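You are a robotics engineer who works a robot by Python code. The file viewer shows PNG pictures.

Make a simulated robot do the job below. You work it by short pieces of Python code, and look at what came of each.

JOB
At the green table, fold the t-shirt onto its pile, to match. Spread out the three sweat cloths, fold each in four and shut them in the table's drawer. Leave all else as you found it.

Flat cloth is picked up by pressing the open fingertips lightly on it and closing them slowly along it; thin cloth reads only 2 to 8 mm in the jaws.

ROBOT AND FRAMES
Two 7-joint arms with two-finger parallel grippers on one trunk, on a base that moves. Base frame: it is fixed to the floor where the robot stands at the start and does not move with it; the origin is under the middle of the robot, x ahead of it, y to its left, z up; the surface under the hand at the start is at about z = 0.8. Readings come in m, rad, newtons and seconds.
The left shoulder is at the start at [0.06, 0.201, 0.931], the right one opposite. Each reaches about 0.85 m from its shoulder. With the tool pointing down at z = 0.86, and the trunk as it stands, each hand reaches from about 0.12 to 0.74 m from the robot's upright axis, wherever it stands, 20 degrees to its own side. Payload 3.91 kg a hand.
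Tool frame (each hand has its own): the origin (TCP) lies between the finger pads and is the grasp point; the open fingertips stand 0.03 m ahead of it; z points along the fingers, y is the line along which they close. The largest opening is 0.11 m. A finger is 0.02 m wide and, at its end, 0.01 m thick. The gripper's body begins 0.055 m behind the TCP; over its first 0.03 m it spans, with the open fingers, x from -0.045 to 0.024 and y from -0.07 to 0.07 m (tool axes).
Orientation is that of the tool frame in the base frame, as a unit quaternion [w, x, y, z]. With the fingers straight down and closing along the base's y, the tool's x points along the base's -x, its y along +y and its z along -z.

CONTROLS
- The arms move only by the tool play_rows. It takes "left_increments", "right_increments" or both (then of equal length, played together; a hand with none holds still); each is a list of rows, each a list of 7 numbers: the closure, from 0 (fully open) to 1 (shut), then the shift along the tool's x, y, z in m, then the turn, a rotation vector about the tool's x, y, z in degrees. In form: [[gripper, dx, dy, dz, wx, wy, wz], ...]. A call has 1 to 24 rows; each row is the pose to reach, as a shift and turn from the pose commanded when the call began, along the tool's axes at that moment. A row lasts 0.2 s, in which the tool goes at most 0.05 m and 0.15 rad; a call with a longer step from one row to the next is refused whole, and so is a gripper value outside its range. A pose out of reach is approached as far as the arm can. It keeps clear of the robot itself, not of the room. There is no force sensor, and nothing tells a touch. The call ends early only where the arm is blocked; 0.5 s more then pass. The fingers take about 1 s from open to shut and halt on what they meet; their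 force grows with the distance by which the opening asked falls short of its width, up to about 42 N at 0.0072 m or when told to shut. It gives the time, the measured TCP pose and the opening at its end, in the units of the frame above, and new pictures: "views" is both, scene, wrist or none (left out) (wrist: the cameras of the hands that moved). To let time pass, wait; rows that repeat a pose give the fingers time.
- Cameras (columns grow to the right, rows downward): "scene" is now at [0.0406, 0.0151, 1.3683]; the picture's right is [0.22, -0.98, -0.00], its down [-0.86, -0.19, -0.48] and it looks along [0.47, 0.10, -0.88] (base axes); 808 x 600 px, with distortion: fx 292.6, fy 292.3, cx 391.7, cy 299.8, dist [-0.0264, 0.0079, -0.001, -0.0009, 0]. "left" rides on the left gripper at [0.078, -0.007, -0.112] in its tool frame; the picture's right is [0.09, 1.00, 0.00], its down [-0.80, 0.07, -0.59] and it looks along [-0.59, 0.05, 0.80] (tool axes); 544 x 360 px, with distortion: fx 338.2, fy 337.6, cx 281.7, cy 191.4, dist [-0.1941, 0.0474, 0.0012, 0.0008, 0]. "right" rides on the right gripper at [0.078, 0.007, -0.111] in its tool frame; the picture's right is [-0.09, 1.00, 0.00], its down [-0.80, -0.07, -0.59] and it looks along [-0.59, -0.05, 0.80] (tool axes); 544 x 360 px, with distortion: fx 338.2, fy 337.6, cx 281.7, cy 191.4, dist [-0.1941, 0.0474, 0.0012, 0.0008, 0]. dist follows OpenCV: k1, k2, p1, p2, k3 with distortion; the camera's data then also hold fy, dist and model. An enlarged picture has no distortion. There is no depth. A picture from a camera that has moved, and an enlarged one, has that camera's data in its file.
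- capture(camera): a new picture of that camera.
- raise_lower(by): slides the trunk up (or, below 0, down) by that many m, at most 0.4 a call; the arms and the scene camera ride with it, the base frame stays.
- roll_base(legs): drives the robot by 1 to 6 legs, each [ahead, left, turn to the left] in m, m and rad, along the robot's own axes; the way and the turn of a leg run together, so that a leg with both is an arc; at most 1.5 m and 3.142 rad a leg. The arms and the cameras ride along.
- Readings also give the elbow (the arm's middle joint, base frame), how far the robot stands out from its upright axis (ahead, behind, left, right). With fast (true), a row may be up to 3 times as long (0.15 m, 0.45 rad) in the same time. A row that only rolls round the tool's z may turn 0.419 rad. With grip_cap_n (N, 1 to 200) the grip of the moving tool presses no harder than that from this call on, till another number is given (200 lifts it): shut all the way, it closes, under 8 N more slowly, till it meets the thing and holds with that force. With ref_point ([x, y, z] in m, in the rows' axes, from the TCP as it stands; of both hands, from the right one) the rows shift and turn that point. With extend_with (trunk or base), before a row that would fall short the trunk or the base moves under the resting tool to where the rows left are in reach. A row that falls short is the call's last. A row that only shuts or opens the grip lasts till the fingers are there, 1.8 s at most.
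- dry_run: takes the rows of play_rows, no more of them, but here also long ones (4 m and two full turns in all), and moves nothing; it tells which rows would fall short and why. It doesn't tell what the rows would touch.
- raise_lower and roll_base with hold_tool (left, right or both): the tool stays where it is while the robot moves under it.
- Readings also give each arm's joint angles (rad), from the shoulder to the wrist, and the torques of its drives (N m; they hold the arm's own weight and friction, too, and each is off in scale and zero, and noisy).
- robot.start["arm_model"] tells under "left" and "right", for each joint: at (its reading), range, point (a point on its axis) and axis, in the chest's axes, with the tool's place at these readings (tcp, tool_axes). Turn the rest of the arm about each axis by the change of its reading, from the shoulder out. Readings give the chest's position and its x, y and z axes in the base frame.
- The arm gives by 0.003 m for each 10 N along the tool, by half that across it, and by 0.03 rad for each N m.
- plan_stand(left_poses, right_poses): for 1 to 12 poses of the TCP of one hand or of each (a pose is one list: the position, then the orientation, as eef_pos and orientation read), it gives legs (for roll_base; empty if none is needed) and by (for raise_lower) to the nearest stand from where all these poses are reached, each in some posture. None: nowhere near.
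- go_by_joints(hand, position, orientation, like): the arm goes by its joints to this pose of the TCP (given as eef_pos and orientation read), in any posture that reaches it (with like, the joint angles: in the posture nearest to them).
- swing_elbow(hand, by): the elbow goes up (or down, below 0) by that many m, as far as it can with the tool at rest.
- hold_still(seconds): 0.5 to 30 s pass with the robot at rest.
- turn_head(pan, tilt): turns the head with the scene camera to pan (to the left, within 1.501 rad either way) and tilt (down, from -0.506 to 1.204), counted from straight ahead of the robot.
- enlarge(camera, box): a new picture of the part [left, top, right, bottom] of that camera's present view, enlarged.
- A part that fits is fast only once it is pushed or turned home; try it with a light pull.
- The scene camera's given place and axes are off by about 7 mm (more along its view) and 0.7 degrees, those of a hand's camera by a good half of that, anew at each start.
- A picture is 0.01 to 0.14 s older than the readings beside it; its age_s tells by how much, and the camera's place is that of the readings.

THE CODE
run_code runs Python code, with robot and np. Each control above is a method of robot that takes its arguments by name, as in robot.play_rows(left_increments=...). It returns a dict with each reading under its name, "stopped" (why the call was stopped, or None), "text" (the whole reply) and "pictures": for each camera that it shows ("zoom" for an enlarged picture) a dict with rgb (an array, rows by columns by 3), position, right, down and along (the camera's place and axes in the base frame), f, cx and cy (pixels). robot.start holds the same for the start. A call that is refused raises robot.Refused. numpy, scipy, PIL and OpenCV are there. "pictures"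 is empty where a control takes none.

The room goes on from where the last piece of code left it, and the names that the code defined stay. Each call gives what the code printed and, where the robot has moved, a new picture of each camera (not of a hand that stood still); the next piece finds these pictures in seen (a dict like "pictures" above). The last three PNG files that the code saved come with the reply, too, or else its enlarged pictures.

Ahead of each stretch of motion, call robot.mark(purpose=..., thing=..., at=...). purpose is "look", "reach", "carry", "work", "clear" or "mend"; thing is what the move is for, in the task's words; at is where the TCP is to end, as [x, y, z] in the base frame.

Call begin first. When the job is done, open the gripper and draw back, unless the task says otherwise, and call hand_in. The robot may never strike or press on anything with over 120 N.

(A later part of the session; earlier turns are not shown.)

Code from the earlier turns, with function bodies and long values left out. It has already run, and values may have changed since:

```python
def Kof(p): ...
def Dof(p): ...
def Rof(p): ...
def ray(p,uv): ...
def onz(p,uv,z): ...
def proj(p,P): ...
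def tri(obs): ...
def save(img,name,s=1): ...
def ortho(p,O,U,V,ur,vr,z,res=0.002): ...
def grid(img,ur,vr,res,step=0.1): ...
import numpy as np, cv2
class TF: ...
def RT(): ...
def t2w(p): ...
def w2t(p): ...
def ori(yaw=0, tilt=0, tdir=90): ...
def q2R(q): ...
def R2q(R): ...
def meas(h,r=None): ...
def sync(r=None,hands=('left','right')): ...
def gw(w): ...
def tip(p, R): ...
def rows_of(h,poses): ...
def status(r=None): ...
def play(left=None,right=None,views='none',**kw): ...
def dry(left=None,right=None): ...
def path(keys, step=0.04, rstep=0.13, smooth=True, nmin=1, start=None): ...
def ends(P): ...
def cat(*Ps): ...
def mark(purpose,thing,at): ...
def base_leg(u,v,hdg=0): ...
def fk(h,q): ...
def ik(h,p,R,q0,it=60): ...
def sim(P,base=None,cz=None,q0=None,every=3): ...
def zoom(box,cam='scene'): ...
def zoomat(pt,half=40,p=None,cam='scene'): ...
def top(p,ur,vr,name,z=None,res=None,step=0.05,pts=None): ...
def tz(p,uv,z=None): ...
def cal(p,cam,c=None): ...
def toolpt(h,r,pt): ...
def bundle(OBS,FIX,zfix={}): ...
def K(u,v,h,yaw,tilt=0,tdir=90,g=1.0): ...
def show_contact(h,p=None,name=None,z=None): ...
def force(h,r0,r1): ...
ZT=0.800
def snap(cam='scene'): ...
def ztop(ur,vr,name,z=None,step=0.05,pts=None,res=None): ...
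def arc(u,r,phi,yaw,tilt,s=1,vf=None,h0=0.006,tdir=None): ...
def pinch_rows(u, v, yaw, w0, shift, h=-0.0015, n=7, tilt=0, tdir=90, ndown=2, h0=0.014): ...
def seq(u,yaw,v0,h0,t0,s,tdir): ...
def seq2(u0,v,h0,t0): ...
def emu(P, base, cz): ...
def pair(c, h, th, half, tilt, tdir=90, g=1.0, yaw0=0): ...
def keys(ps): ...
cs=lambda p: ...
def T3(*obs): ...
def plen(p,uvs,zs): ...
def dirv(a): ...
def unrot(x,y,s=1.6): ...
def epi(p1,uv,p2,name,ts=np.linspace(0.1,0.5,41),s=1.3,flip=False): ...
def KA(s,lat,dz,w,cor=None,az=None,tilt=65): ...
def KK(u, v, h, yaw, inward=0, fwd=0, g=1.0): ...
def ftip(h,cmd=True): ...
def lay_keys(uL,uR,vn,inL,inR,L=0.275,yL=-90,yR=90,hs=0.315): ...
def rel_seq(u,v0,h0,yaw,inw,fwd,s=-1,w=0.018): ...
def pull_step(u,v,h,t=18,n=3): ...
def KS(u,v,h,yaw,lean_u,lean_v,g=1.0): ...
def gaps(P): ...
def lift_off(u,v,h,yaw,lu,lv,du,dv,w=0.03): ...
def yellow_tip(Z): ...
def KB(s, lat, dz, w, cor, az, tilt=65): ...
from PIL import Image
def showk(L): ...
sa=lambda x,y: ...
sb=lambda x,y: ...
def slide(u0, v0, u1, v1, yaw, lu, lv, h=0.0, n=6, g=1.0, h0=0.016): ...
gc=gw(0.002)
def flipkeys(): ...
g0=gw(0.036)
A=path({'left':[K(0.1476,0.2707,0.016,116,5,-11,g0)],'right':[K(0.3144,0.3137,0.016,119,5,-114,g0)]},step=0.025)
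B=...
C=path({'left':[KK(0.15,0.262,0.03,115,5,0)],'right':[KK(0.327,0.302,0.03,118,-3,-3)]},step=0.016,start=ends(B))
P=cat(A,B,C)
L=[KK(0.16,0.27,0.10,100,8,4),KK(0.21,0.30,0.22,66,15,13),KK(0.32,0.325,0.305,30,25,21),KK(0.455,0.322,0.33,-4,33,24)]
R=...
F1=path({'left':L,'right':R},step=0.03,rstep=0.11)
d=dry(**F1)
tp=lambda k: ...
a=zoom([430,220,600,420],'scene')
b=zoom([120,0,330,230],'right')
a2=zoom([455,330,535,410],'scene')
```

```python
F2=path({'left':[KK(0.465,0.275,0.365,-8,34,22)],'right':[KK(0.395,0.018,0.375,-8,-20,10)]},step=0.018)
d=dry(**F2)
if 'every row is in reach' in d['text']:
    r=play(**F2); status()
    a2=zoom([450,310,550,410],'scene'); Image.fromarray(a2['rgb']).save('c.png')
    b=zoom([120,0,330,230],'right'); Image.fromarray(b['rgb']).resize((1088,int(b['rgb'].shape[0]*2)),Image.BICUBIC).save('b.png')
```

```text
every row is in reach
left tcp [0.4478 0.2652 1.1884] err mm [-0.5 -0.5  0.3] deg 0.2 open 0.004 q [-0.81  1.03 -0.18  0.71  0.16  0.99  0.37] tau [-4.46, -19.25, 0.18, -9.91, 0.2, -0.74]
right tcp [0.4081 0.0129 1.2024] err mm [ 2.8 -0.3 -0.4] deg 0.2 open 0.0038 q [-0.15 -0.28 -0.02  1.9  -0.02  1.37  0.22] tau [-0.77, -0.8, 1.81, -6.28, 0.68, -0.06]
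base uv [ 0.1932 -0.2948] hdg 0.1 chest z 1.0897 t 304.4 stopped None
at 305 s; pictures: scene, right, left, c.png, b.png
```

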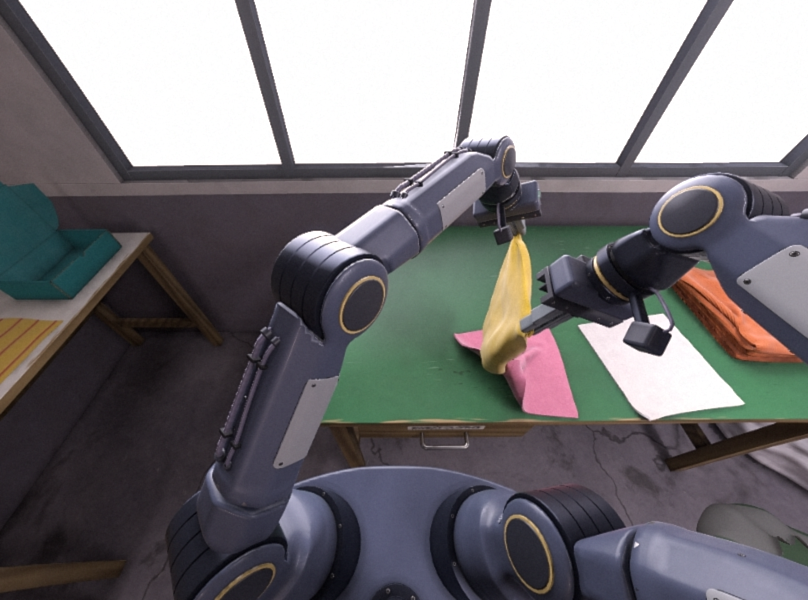

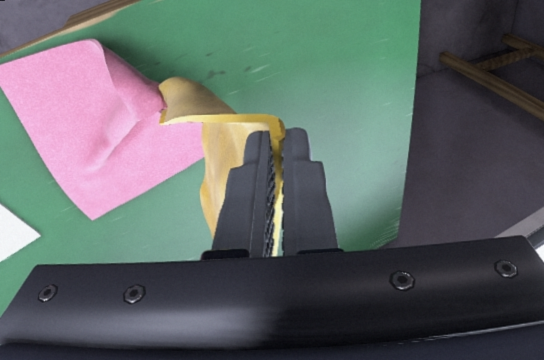

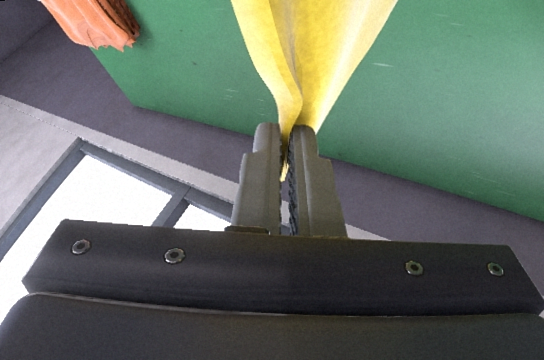

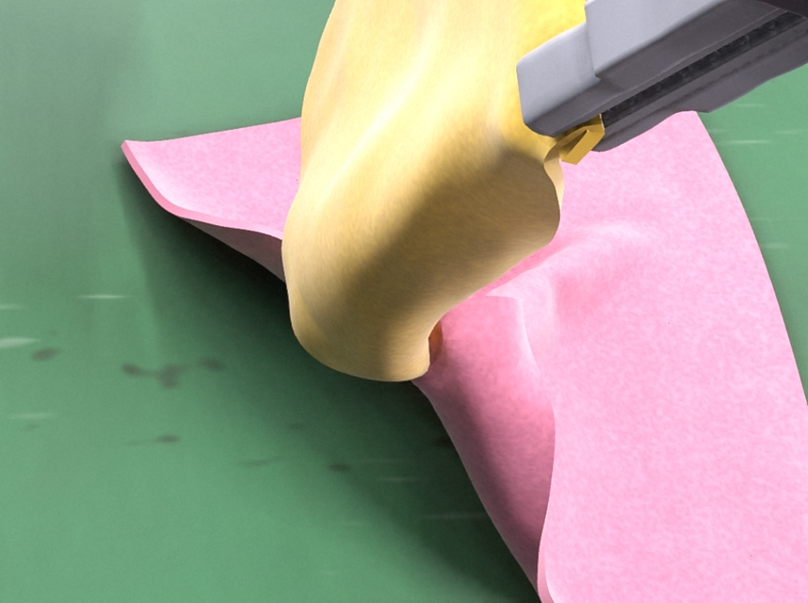

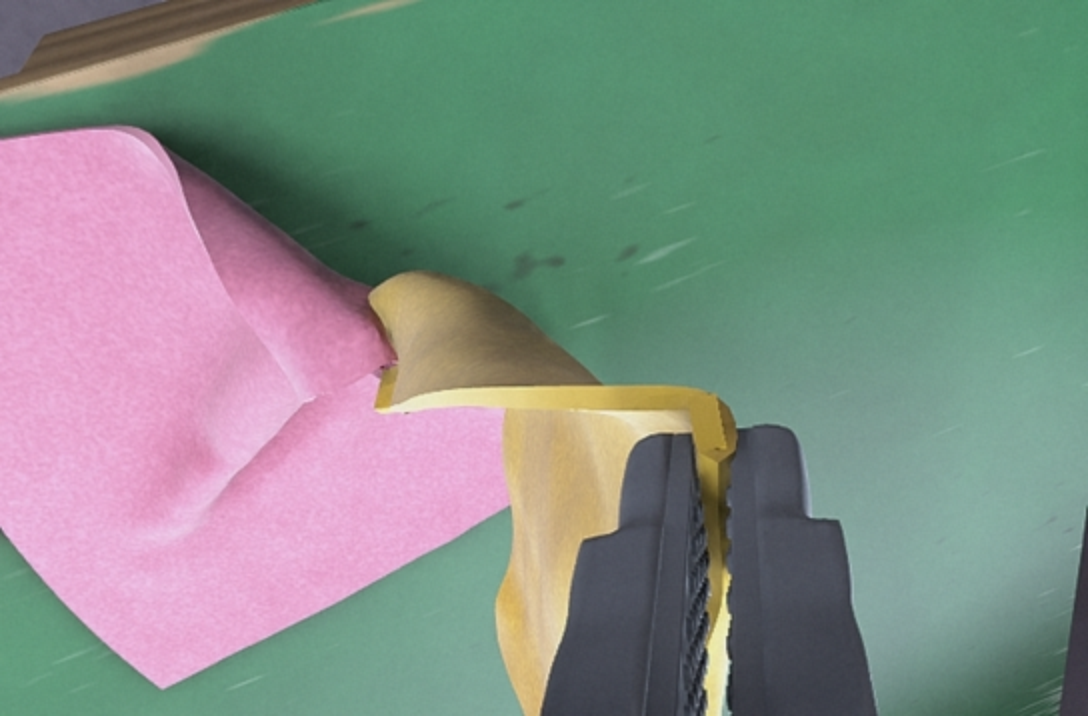

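```python
F3=path({'left':[KK(0.44,0.313,0.30,-8,31,23),KK(0.28,0.313,0.155,-2,14,14),KK(0.085,0.312,0.016,3,0,6)],
         'right':[KK(0.372,0.056,0.305,-8,-20,9),KK(0.26,0.051,0.19,-2,-22,8),KK(0.10,0.048,0.016,3,-27,6)]},step=0.026)
d=dry(**F3); print(len(F3['left']),np.round([np.linalg.norm(tp(a)-tp(b)) for a,b in zip(F3['left'],F3['right'])],3))
sim(F3,every=10)
```

```text
every row is in reach
21 [0.266 0.266 0.266 0.266 0.266 0.265 0.265 0.265 0.265 0.265 0.265 0.265 0.265 0.265 0.265 0.265 0.265 0.265 0.264 0.264 0.264]
left 0 [0.444 0.279 1.17 ] [-0.79  1.08 -0.18  0.68  0.16  0.98  0.35] elbow [ 0.13 -0.03  1.31] 
left 10 [0.283 0.306 0.991] [-0.63  1.06 -0.3   1.1   0.11  0.83  0.31] elbow [0.1  0.   1.31] 
left 20 [0.085 0.309 0.846] [-0.37  1.17 -0.42  1.21  0.04  0.76  0.21] elbow [0.05 0.05 1.25] 
right 0 [0.4   0.027 1.182] [-0.14 -0.23 -0.03  1.92 -0.02  1.29  0.2 ] elbow [ 0.52 -0.31  1.4 ] 
right 10 [0.279 0.047 1.025] [-0.25  0.18  0.05  2.23 -0.03  0.61  0.31] elbow [ 0.5  -0.18  1.41] 
right 20 [0.114 0.045 0.843] [-0.46  1.    0.07  2.08 -0.03 -0.07  0.44] elbow [0.34 0.02 1.31]
at 306 s; pictures: scene
```

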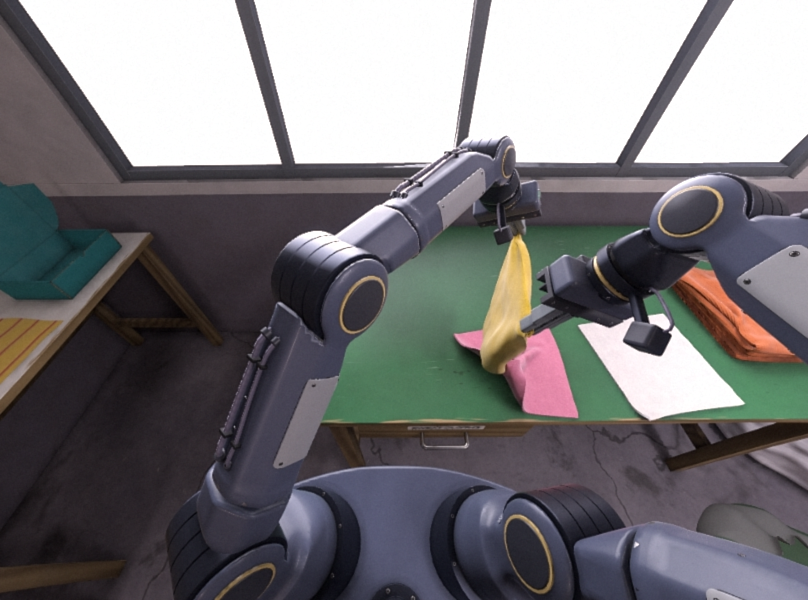

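```python
F3=path({'left':[KK(0.44,0.313,0.30,-8,31,23),KK(0.28,0.313,0.155,-2,16,14),KK(0.085,0.312,0.016,3,8,6)],
         'right':[KK(0.372,0.056,0.305,-8,-19,9),KK(0.26,0.051,0.19,-2,-13,8),KK(0.10,0.048,0.016,3,-4,5)]},step=0.026)
d=dry(**F3); sim(F3,every=10)
if 'every row is in reach' in d['text']:
    mark('work','yellow sweat cloth: spread out',[0.09,0.18,ZT+0.046])
    r=play(**F3); status()
    ztop((0.0,0.80),(-0.05,0.45),'a.png')
```

```text
every row is in reach
left 0 [0.444 0.279 1.17 ] [-0.79  1.08 -0.18  0.68  0.16  0.98  0.35] elbow [ 0.13 -0.03  1.31] 
left 10 [0.281 0.306 0.99 ] [-0.6   1.05 -0.28  1.11  0.12  0.81  0.29] elbow [0.09 0.   1.31] 
left 20 [0.081 0.309 0.846] [-0.26  1.12 -0.32  1.24  0.1   0.73  0.08] elbow [0.01 0.06 1.25] 
right 0 [0.4   0.027 1.182] [-0.14 -0.23 -0.02  1.92 -0.03  1.29  0.21] elbow [ 0.52 -0.31  1.4 ] 
right 10 [0.274 0.047 1.026] [-0.32  0.21  0.11  2.19 -0.29  0.68  0.65] elbow [ 0.49 -0.17  1.41] 
right 20 [0.102 0.045 0.846] [-0.79  1.04 -0.05  1.87 -0.56  0.42  1.23] elbow [ 0.26 -0.03  1.32] 
left tcp [0.0807 0.3114 0.8456] err mm [-0.1  2.5  0.1] deg 0.2 open 0.004 q [-0.26  1.12 -0.33  1.24  0.1   0.73  0.08] tau [-6.66, -18.85, -0.18, -7.65, 0.15, -0.19]
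right tcp [0.1028 0.0453 0.8446] err mm [ 0.7 -0.1 -1.2] deg 0.4 open 0.0038 q [-0.82  1.04 -0.08  1.88 -0.53  0.4   1.22] tau [-3.36, -13.48, 1.72, -1.96, -0.02, -0.05]
base uv [ 0.1932 -0.2948] hdg 0.2 chest z 1.0904 t 311.1 stopped None
at 311 s; pictures: scene, right, left, a.png
```

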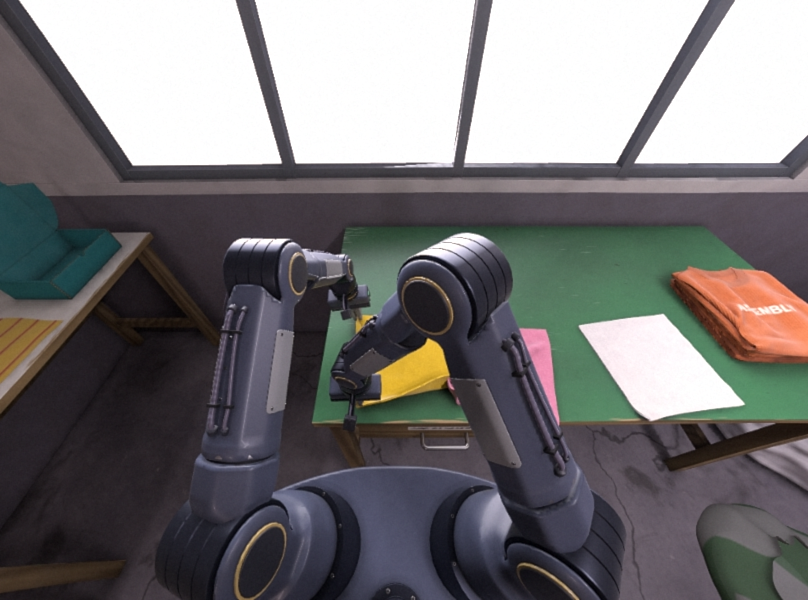

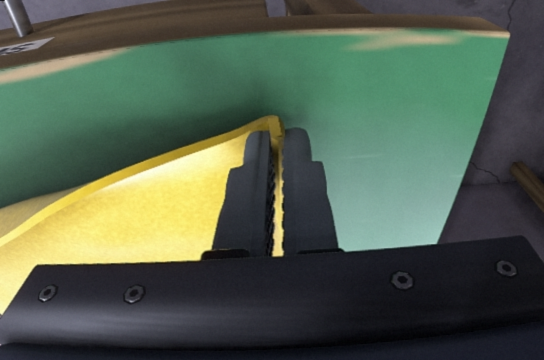

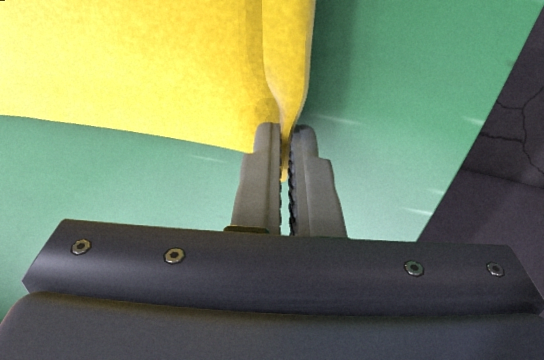

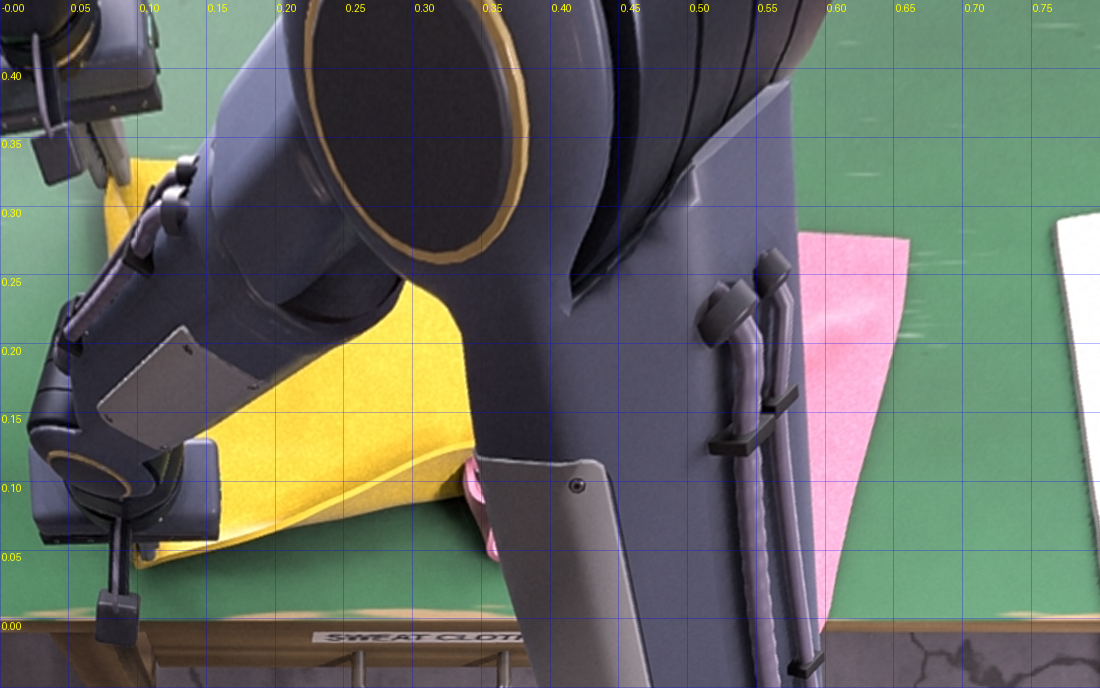

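```python
sync(hands=('left',))
A={'left':lift_off(0.085,0.314,0.016,3,8,6,-0.010,0),'right':lift_off(0.10,0.048,0.016,3,-4,5,-0.010,0)}
B=path({'left':[KK(0.085,0.305,0.09,2,10,6,gw(0.03)),KK(0.17,0.22,0.11,0,22,8,gw(0.02))],'right':[KK(0.15,0.06,0.11,2,-6,5,gw(0.03)),KK(0.59,0.13,0.11,0,-12,4,gw(0.02))]},step=0.045,start=ends(A))
P=cat(A,B); d=dry(**P); print(len(P['left']),gaps(P))
if 'every row is in reach' in d['text']:
    mark('clear','yellow sweat cloth',[0.59,0.13,ZT+0.14])
    r=play(**P); status()
    ztop((0.0,0.80),(-0.05,0.45),'a.png')
    a2=zoom([425,350,505,420],'scene'); Image.fromarray(a2['rgb']).save('c.png')
```

```text
every row is in reach
17 [0.266 0.266 0.266 0.266 0.266 0.259 0.253 0.252 0.256 0.265 0.28  0.298 0.32  0.345 0.371 0.4   0.43 ]
left tcp [0.1587 0.2158 0.9368] err mm [-0.1 -0.4 -0.7] deg 0.2 open 0.02 q [-0.34  0.78 -0.17  1.68  0.24  0.57 -0.02] tau [-5.28, -15.37, 1.55, -6.81, 0.3, 0.04]
right tcp [0.5968 0.1278 0.9386] err mm [ 0.5 -0.1 -0.7] deg 0.1 open 0.0199 q [ 0.6   0.46  0.08  1.71 -0.16  0.85 -0.46] tau [-3.48, -13.24, 2.2, -4.07, 0.15, -0.06]
base uv [ 0.1932 -0.2948] hdg 0.1 chest z 1.0902 t 315.9 stopped None
at 316 s; pictures: scene, right, left, a.png, c.png
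```

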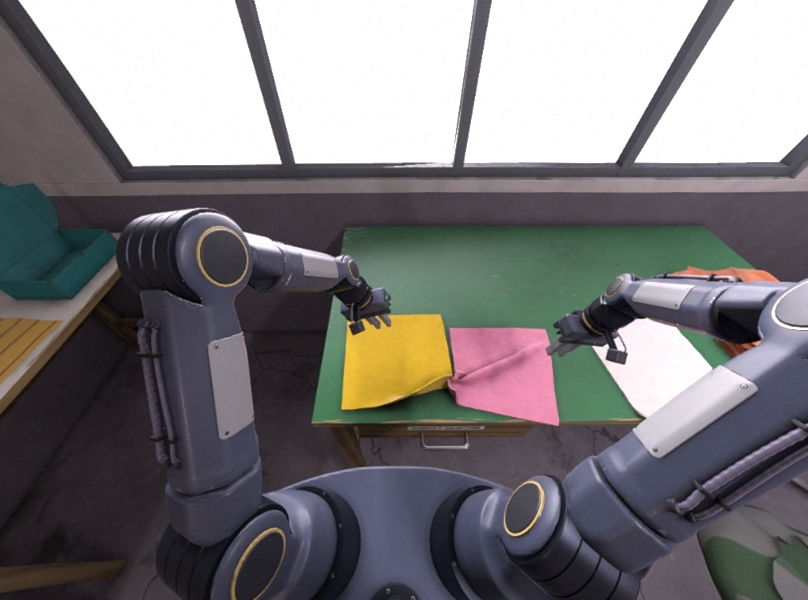

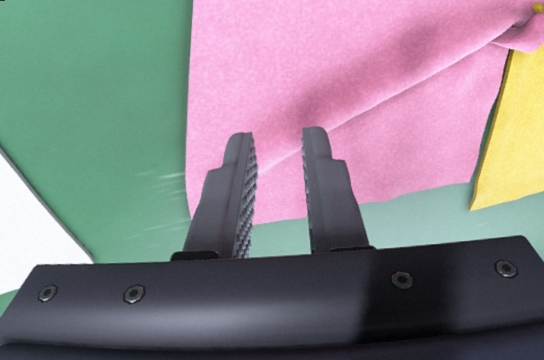

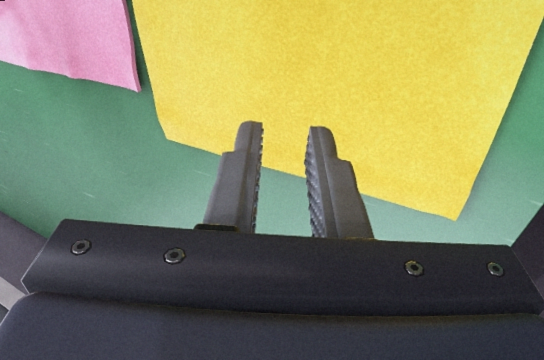

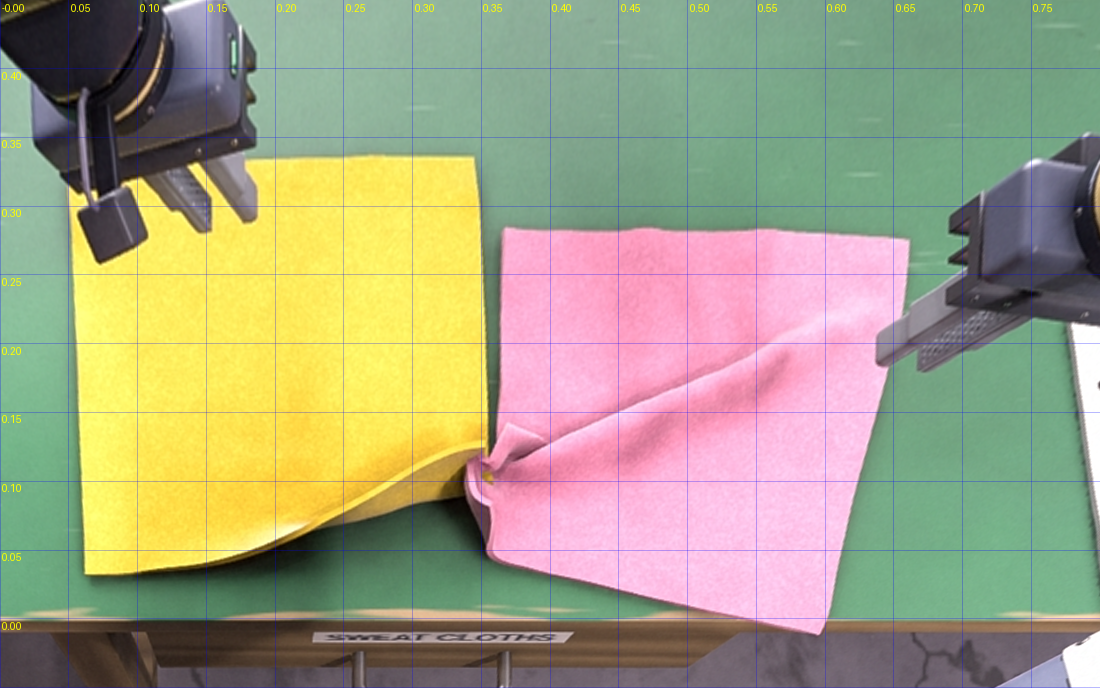

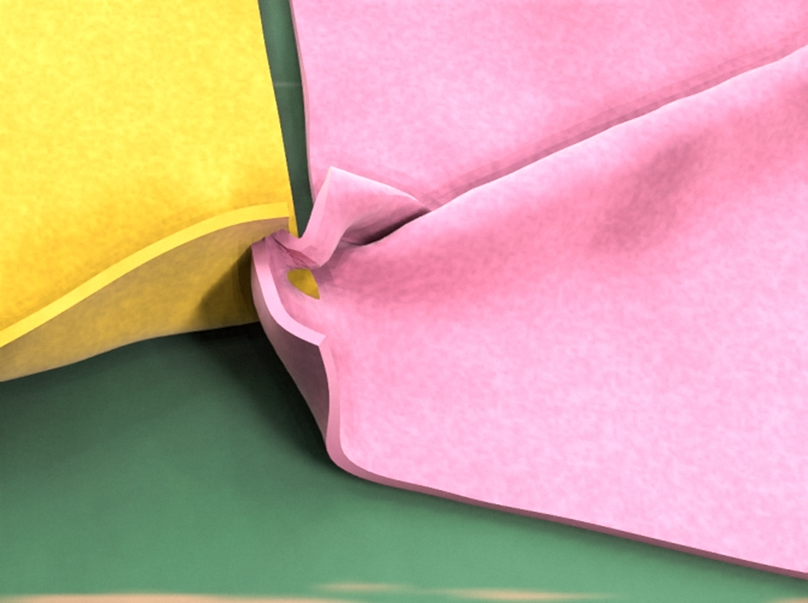

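```python
A=path({'left':[KK(0.27,0.175,0.06,0,22,3,gc),KK(0.315,0.155,0.024,0,20,0,gc)],
        'right':[KK(0.47,0.225,0.075,0,-16,4,gc),KK(0.389,0.263,0.022,0,-16,4,gc)]},step=0.035)
R_=slide(0.389,0.263,0.392,0.325,0,-16,4,0.0035,8,gc)
pts=[(0.316,0.153,0.014),(0.317,0.150,0.009),(0.318,0.138,0.009),(0.318,0.126,0.009),(0.318,0.114,0.009),(0.318,0.102,0.009),(0.318,0.091,0.009),(0.318,0.081,0.008),(0.318,0.073,0.007),(0.318,0.068,0.0045)]
L=[KK(u,v,h,0,20,0,gc) for u,v,h in pts]
P=cat(A,{'left':L,'right':R_}); d=dry(**P); print(gaps(P))
if 'every row is in reach' in d['text']:
    mark('work','sweat cloths: spread out',[0.40,0.323,ZT+0.033])
    r=play(**P); status()
    ztop((0.0,0.80),(-0.05,0.45),'a.png')
    a2=zoom([425,350,505,420],'scene'); Image.fromarray(a2['rgb']).save('c.png')
```

```text
every row is in reach
[0.378 0.328 0.282 0.238 0.199 0.168 0.145 0.131 0.132 0.134 0.151 0.169 0.187 0.205 0.223 0.24  0.255 0.267]
left tcp [0.3083 0.0692 0.8345] err mm [0.5 1.2 1.8] deg 0.7 open 0.0 q [-0.67  1.07 -0.09  1.85  0.35  0.22  0.29] tau [-4.82, -11.96, 2.23, -1.37, 0.11, 1.4]
right tcp [0.4006 0.3219 0.8334] err mm [ 0.3 -1.1  1.1] deg 0.5 open 0.0 q [ 0.19  1.1   0.1   1.12 -0.19  0.86 -0.05] tau [-4.55, -16.26, 1.88, -5.19, -0.19, -1.51]
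base uv [ 0.1932 -0.2948] hdg 0.1 chest z 1.0902 t 320.1 stopped None
at 320 s; pictures: scene, right, left, a.png, c.png
```

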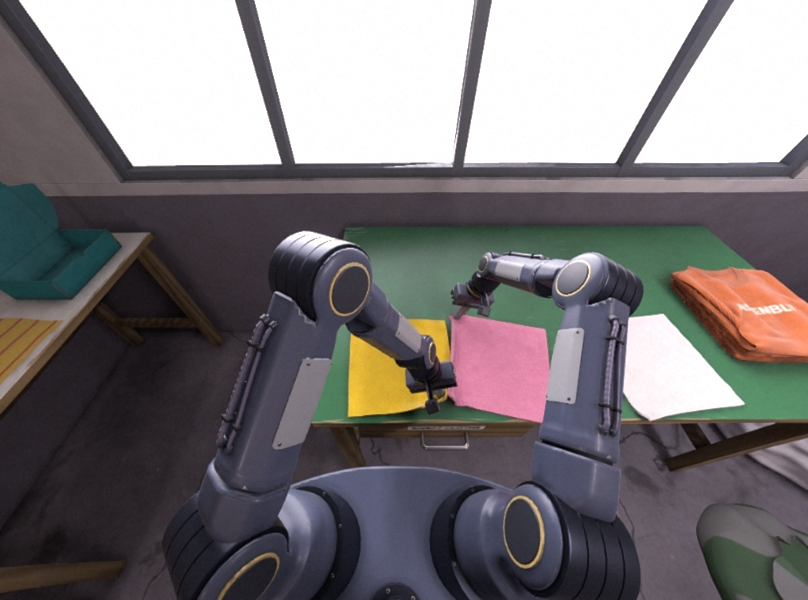

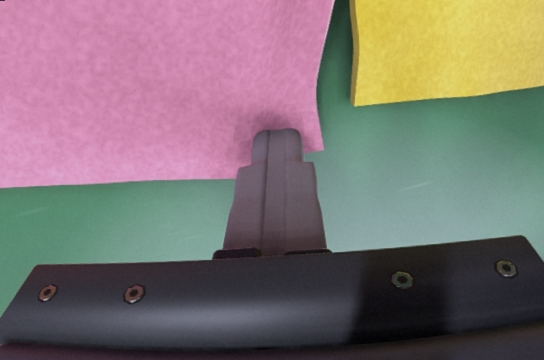

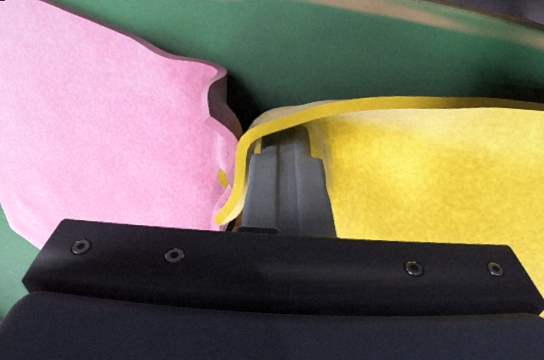

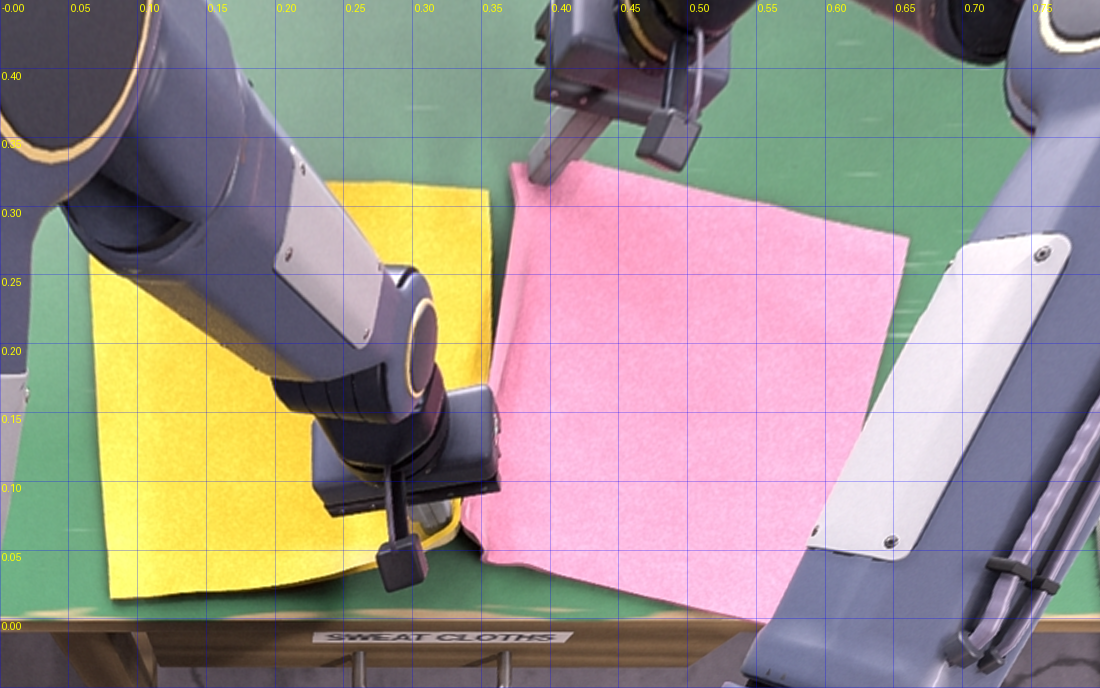

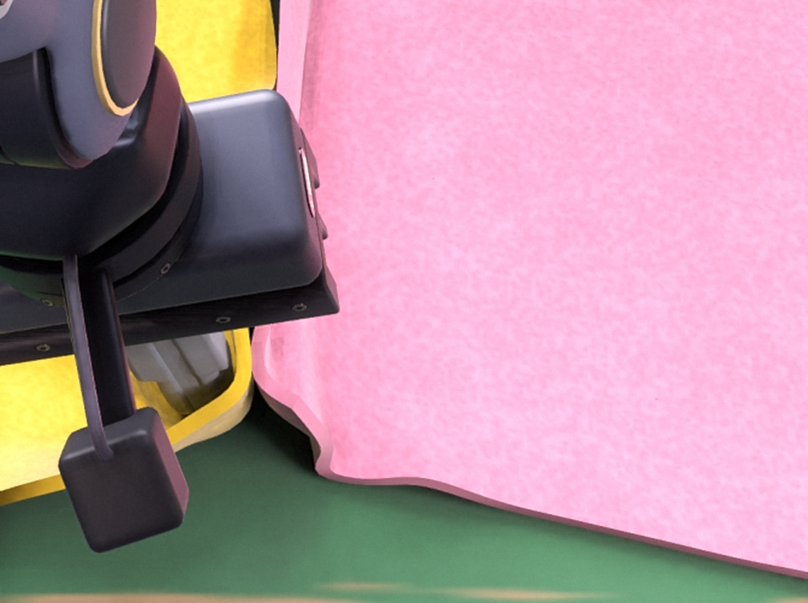

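```python
g0=gw(0.036)
A={'left':[KK(0.316,0.076,0.007,0,20,0,gc),KK(0.312,0.088,0.013,0,20,0,gc),KK(0.304,0.10,0.03,0,20,0,gc)],
   'right':[KK(0.392,0.321,0.0045,0,-16,4,gc),KK(0.393,0.319,0.011,0,-16,4,gc),KK(0.396,0.319,0.028,0,-15,4,gc)]}
B=path({'left':[KK(0.28,0.115,0.065,-8,18,0,gc),KK(0.17,0.21,0.085,-48,9,0,gw(0.02)),KK(0.078,0.30,0.06,-92,3,-3,g0)],
        'right':[KK(0.398,0.318,0.055,8,-14,3,gc),KK(0.38,0.31,0.075,48,-9,0,gw(0.02)),KK(0.341,0.296,0.06,88,-3,-3,g0)]},step=0.04,start=ends(A))
P=cat(A,B); d=dry(**P); print(len(P['left']),gaps(P))
def fold1(ul,vl,ur,vr,ul2,vl2,ur2,vr2,yl,yr,hap=0.125,hend=0.02,tend=20,start=None,step=0.026,lul=3,lur=-3):
    out={}
    for h,(u0,v0,u1,v1,y,lu) in dict(left=(ul,vl,ul2,vl2,yl,lul),right=(ur,vr,ur2,vr2,yr,lur)).items():
        f=lambda s,hh,lv:KK(u0+(u1-u0)*s,v0+(v1-v0)*s,hh,y,lu,lv)
        out[h]=[f(0.12,0.04,-3),f(0.32,hap*0.78,0),f(0.5,hap,5),f(0.72,hap*0.74,12),f(0.9,0.045,tend-3),f(1,hend,tend)]
    return path(out,step=step,start=start)
Fy=fold1(0.078,0.295,0.341,0.288,0.092,0.032,0.355,0.04,-92,88,start=ends(P))
d=dry(**cat(P,Fy)); sim(cat(P,Fy),every=8)
```

```text
every row is in reach
16 [0.257 0.245 0.238 0.236 0.233 0.23  0.229 0.229 0.23  0.233 0.237 0.242 0.247 0.252 0.258 0.263]
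every row is in reach
left 0 [0.306 0.076 0.835] [-0.67  1.08 -0.1   1.81  0.35  0.27  0.28] elbow [ 0.11 -0.    1.3 ] 
left 8 [0.18  0.195 0.914] [-0.43  0.9  -0.15  1.57 -0.06  0.75 -0.34] elbow [0.02 0.   1.33] 
left 16 [0.077 0.282 0.875] [-0.13  1.06 -0.    1.21 -0.34  0.99 -1.26] elbow [-0.03  0.06  1.26] 
left 24 [0.086 0.117 0.935] [-0.41  0.57 -0.15  2.07 -0.55  0.49 -0.87] elbow [-0.04 -0.07  1.38] 
left 29 [0.09  0.022 0.848] [-1.09  1.09 -0.79  2.47 -0.59 -0.44 -0.43] elbow [ 0.19 -0.1   1.33] 
right 0 [0.4   0.319 0.833] [ 0.2   1.1   0.1   1.13 -0.19  0.85 -0.05] elbow [0.5  0.06 1.22] 
right 8 [0.389 0.311 0.904] [ 0.14  0.99  0.19  1.13 -0.39  1.05 -0.56] elbow [0.49 0.04 1.25] 
right 16 [0.343 0.277 0.875] [ 0.09  1.04  0.26  1.26 -0.62  1.04 -1.1 ] elbow [0.48 0.05 1.24] 
right 24 [0.352 0.12  0.935] [ 0.02  0.5   0.19  2.09 -0.82  0.57 -0.73] elbow [ 0.5  -0.07  1.37] 
right 29 [0.357 0.03  0.848] [ 0.05  0.72  0.1   2.51 -2.45  0.56  0.87] elbow [ 0.49 -0.01  1.33]
at 320 s; pictures: scene
```

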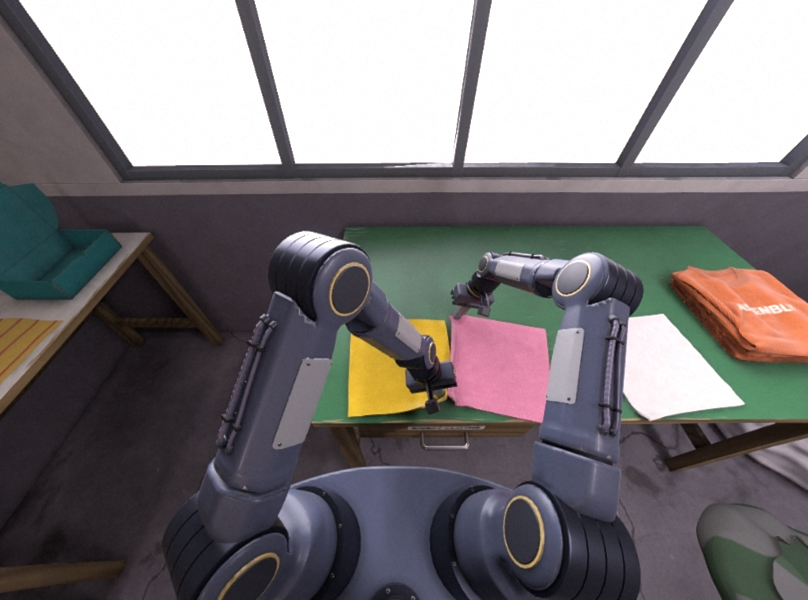

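```python
mark('reach','yellow sweat cloth',[0.341,0.296,ZT+0.09])
r=play(**P); status()
ztop((0.0,0.80),(-0.05,0.45),'a.png')
a2=zoom([425,350,505,420],'scene'); Image.fromarray(a2['rgb']).save('c.png')
```

```text
left tcp [0.076  0.3013 0.8902] err mm [-0.5 -0.3  0.3] deg 0.1 open 0.036 q [-0.13  1.07 -0.    1.12 -0.32  1.06 -1.3 ] tau [-6.88, -19.54, 1.94, -7.31, 0.16, 0.25]
right tcp [0.3435 0.2983 0.8892] err mm [ 0.9  0.8 -0.7] deg 0.3 open 0.036 q [ 0.06  1.05  0.26  1.16 -0.59  1.1  -1.14] tau [-6.36, -18.18, 3.57, -4.04, 0.07, -0.03]
base uv [ 0.1932 -0.2948] hdg 0.2 chest z 1.0908 t 324.3 stopped None
at 324 s; pictures: scene, right, left, a.png, c.png
```

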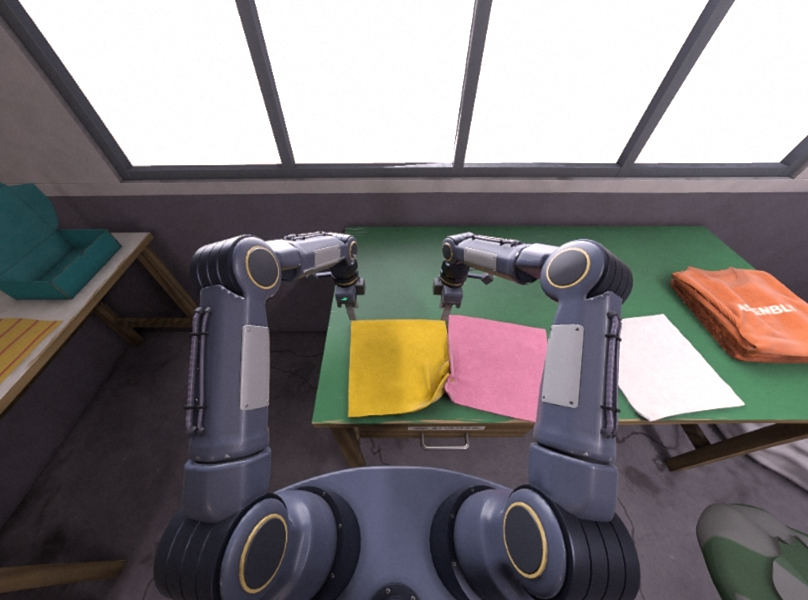

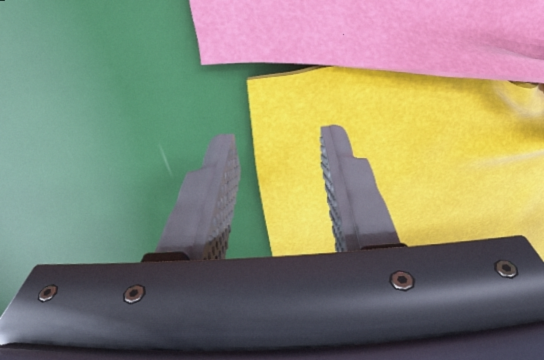

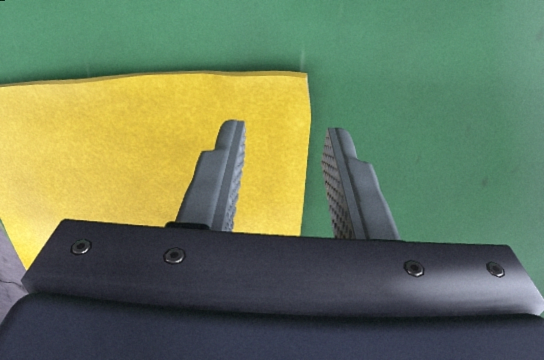

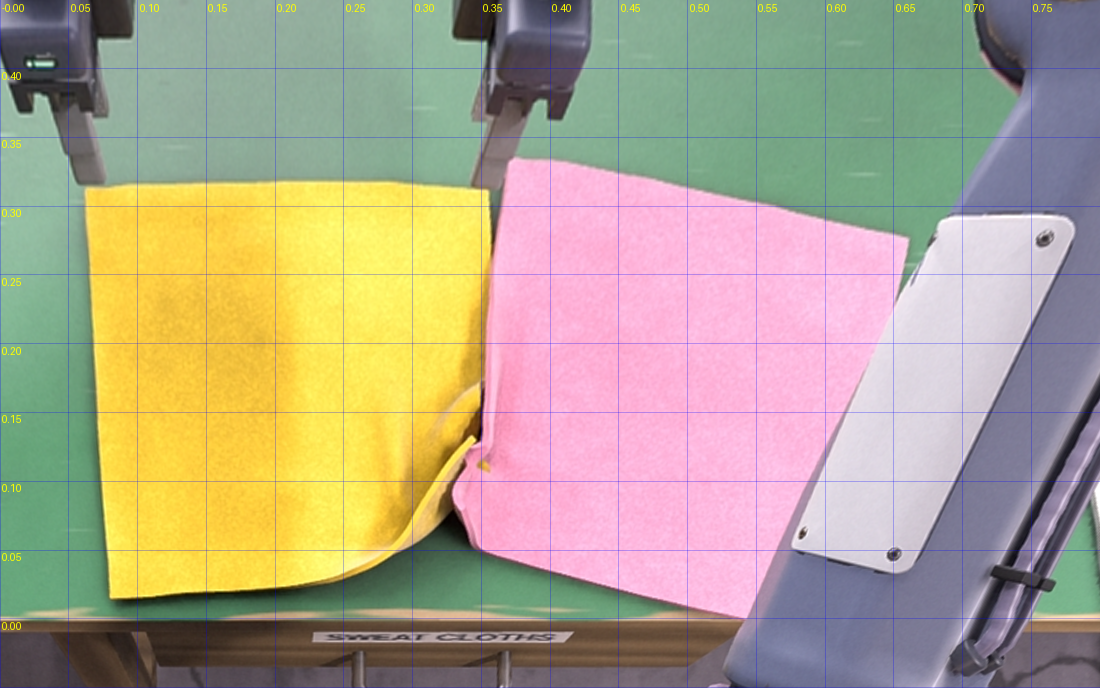

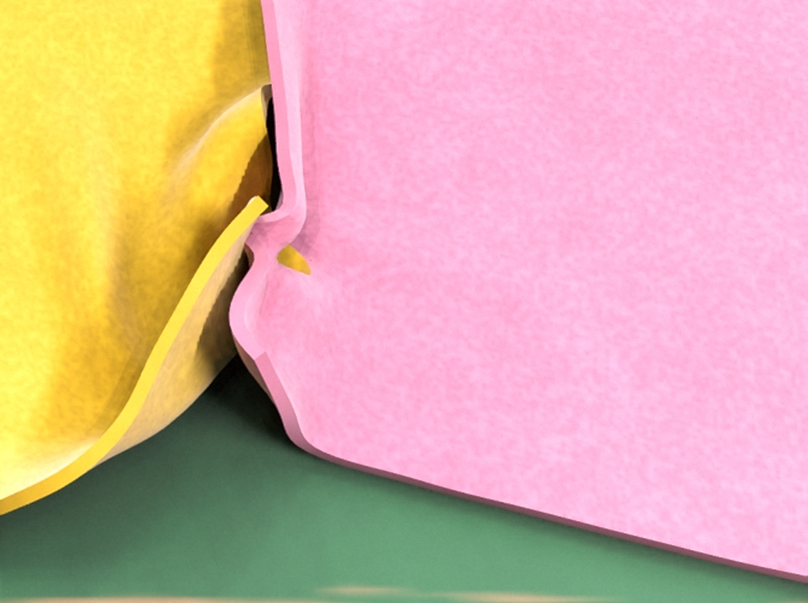

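```python
pl=cal(snap('left'),'left'); pr=cal(snap('right'),'right')
for uv in [(307,77),(310,120),(302,230),(200,75)]: print('L',uv,tz(pl,uv))
for uv in [(247,79),(255,160),(270,250),(330,68),(201,64)]: print('R',uv,tz(pr,uv))
for lu,te in [(3,12),(10,14),(14,18)]:
    print('lean',lu,te)
    Fy=fold1(0.078,0.290,0.339,0.288,0.092,0.030,0.353,0.04,-90,90,tend=te,lul=lu,lur=-lu)
    sim(Fy,every=50)
```

```text
L (307, 77) [0.0651 0.3093 0.803 ]
L (310, 120) [0.0933 0.3138 0.803 ]
L (302, 230) [0.1922 0.3177 0.803 ]
L (200, 75) [0.0678 0.2454 0.803 ]
R (247, 79) [0.357  0.3097 0.803 ]
R (255, 160) [0.3021 0.3143 0.803 ]
R (270, 250) [0.2129 0.3172 0.803 ]
R (330, 68) [0.357  0.2628 0.803 ]
R (201, 64) [0.3698 0.3331 0.803 ]
lean 3 12
left 0 [0.077 0.281 0.875] [-0.14  1.06 -0.02  1.21 -0.33  0.99 -1.25] elbow [-0.03  0.05  1.26] 
left 13 [0.09  0.024 0.849] [-0.84  0.89 -0.58  2.39 -0.65 -0.15 -0.5 ] elbow [ 0.1  -0.06  1.36] 
right 0 [0.342 0.279 0.875] [ 0.08  1.04  0.25  1.25 -0.6   1.04 -1.12] elbow [0.47 0.05 1.25] 
right 13 [0.355 0.034 0.849] [-0.12  0.68 -0.07  2.41 -2.08  0.3   0.53] elbow [ 0.46 -0.02  1.35] 
lean 10 14
left 0 [0.075 0.281 0.875] [-0.09  1.05  0.02  1.22 -0.3   0.97 -1.3 ] elbow [-0.04  0.05  1.26] 
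left 13 [0.087 0.023 0.849] [-0.66  0.84 -0.5   2.44 -0.49 -0.28 -0.81] elbow [ 0.06 -0.04  1.36] 
right 0 [0.344 0.279 0.875] [ 0.12  1.03  0.29  1.26 -0.57  1.02 -1.16] elbow [0.49 0.05 1.24] 
right 13 [0.358 0.033 0.849] [-0.56  0.82 -0.71  2.44 -0.96 -0.38 -0.58] elbow [ 0.35 -0.03  1.35] 
lean 14 18
left 0 [0.074 0.281 0.875] [-0.07  1.05  0.03  1.23 -0.28  0.96 -1.32] elbow [-0.05  0.05  1.26] 
left 13 [0.085 0.021 0.848] [-0.54  0.84 -0.44  2.49 -0.38 -0.44 -1.03] elbow [ 0.03 -0.02  1.35] 
right 0 [0.346 0.279 0.875] [ 0.15  1.03  0.3   1.26 -0.56  1.01 -1.18] elbow [0.49 0.05 1.24] 
right 13 [0.36  0.031 0.848] [-0.39  0.78 -0.61  2.48 -0.78 -0.47 -0.88] elbow [ 0.39 -0.02  1.35]
at 324 s; pictures: none, as the robot has not moved
```

```python
A=path({'left':[K(0.080,0.296,0.016,-87,6,-32,g0)],'right':[K(0.340,0.295,0.016,87,6,-148,g0)]},step=0.025)
B={'left':pinch_rows(0.080,0.296,-87,0.036,(0.0007,-0.013),h=-0.0002,n=6,tilt=6,tdir=-32),
   'right':pinch_rows(0.340,0.295,87,0.036,(-0.0007,-0.013),h=-0.0002,n=6,tilt=6,tdir=-148)}
C=path({'left':[KK(0.081,0.272,0.025,-87,5,-3)],'right':[KK(0.339,0.271,0.025,87,-5,-3)]},step=0.016,start=ends(B))
P=cat(A,B,C); d=dry(**P)
if 'every row is in reach' in d['text']:
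    mark('reach','yellow sweat cloth',[0.339,0.282,ZT+0.03])
    r=play(**P); status()
```

```text
every row is in reach
left tcp [0.078  0.2737 0.8549] err mm [-0.4  0.2  0.1] deg 0.5 open 0.004 q [-0.1   1.06 -0.01  1.26 -0.3   0.92 -1.21] tau [-6.09, -18.42, 2.18, -7.08, 0.21, 0.28]
right tcp [0.343  0.273  0.8542] err mm [ 1.4  0.5 -0.6] deg 0.3 open 0.0058 q [ 0.11  1.05  0.27  1.29 -0.61  0.98 -1.09] tau [-6.04, -16.46, 3.79, -3.36, 0.03, 0.04]
base uv [ 0.1932 -0.2949] hdg 0.1 chest z 1.0898 t 327.7 stopped None
at 328 s; pictures: scene, right, left
```

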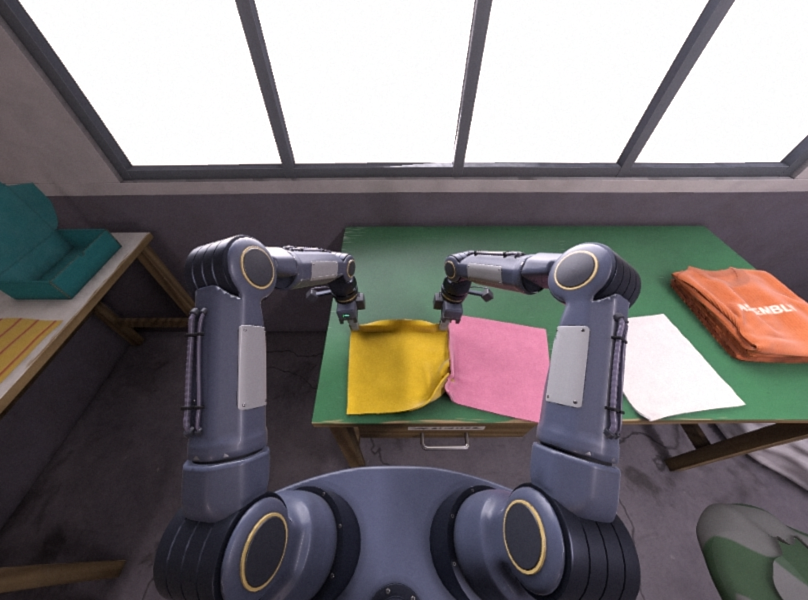

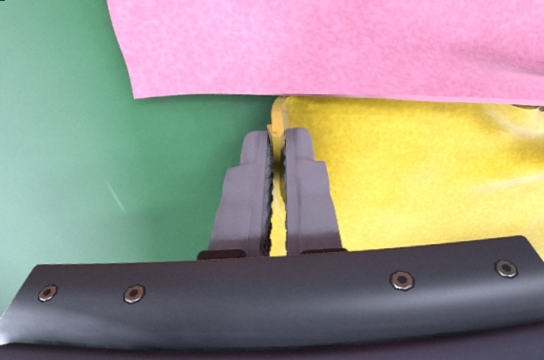

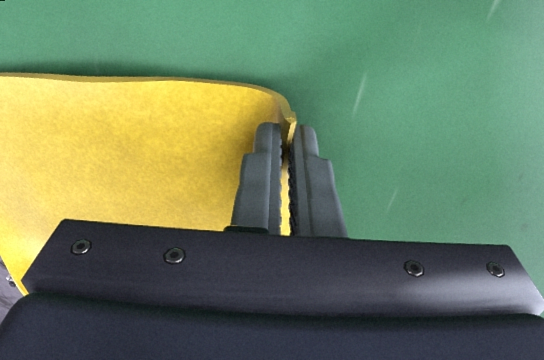

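```python
a=zoom([330,295,460,420],'scene'); Image.fromarray(a['rgb']).save('a.png')
b=zoom([230,60,350,260],'left'); c=zoom([220,70,340,270],'right')
Image.fromarray(np.hstack([b['rgb'],c['rgb']])).save('b.png')
ztop((0.0,0.45),(-0.03,0.37),'c.png')
```

```text
at 328 s; pictures: a.png, b.png, c.png
```

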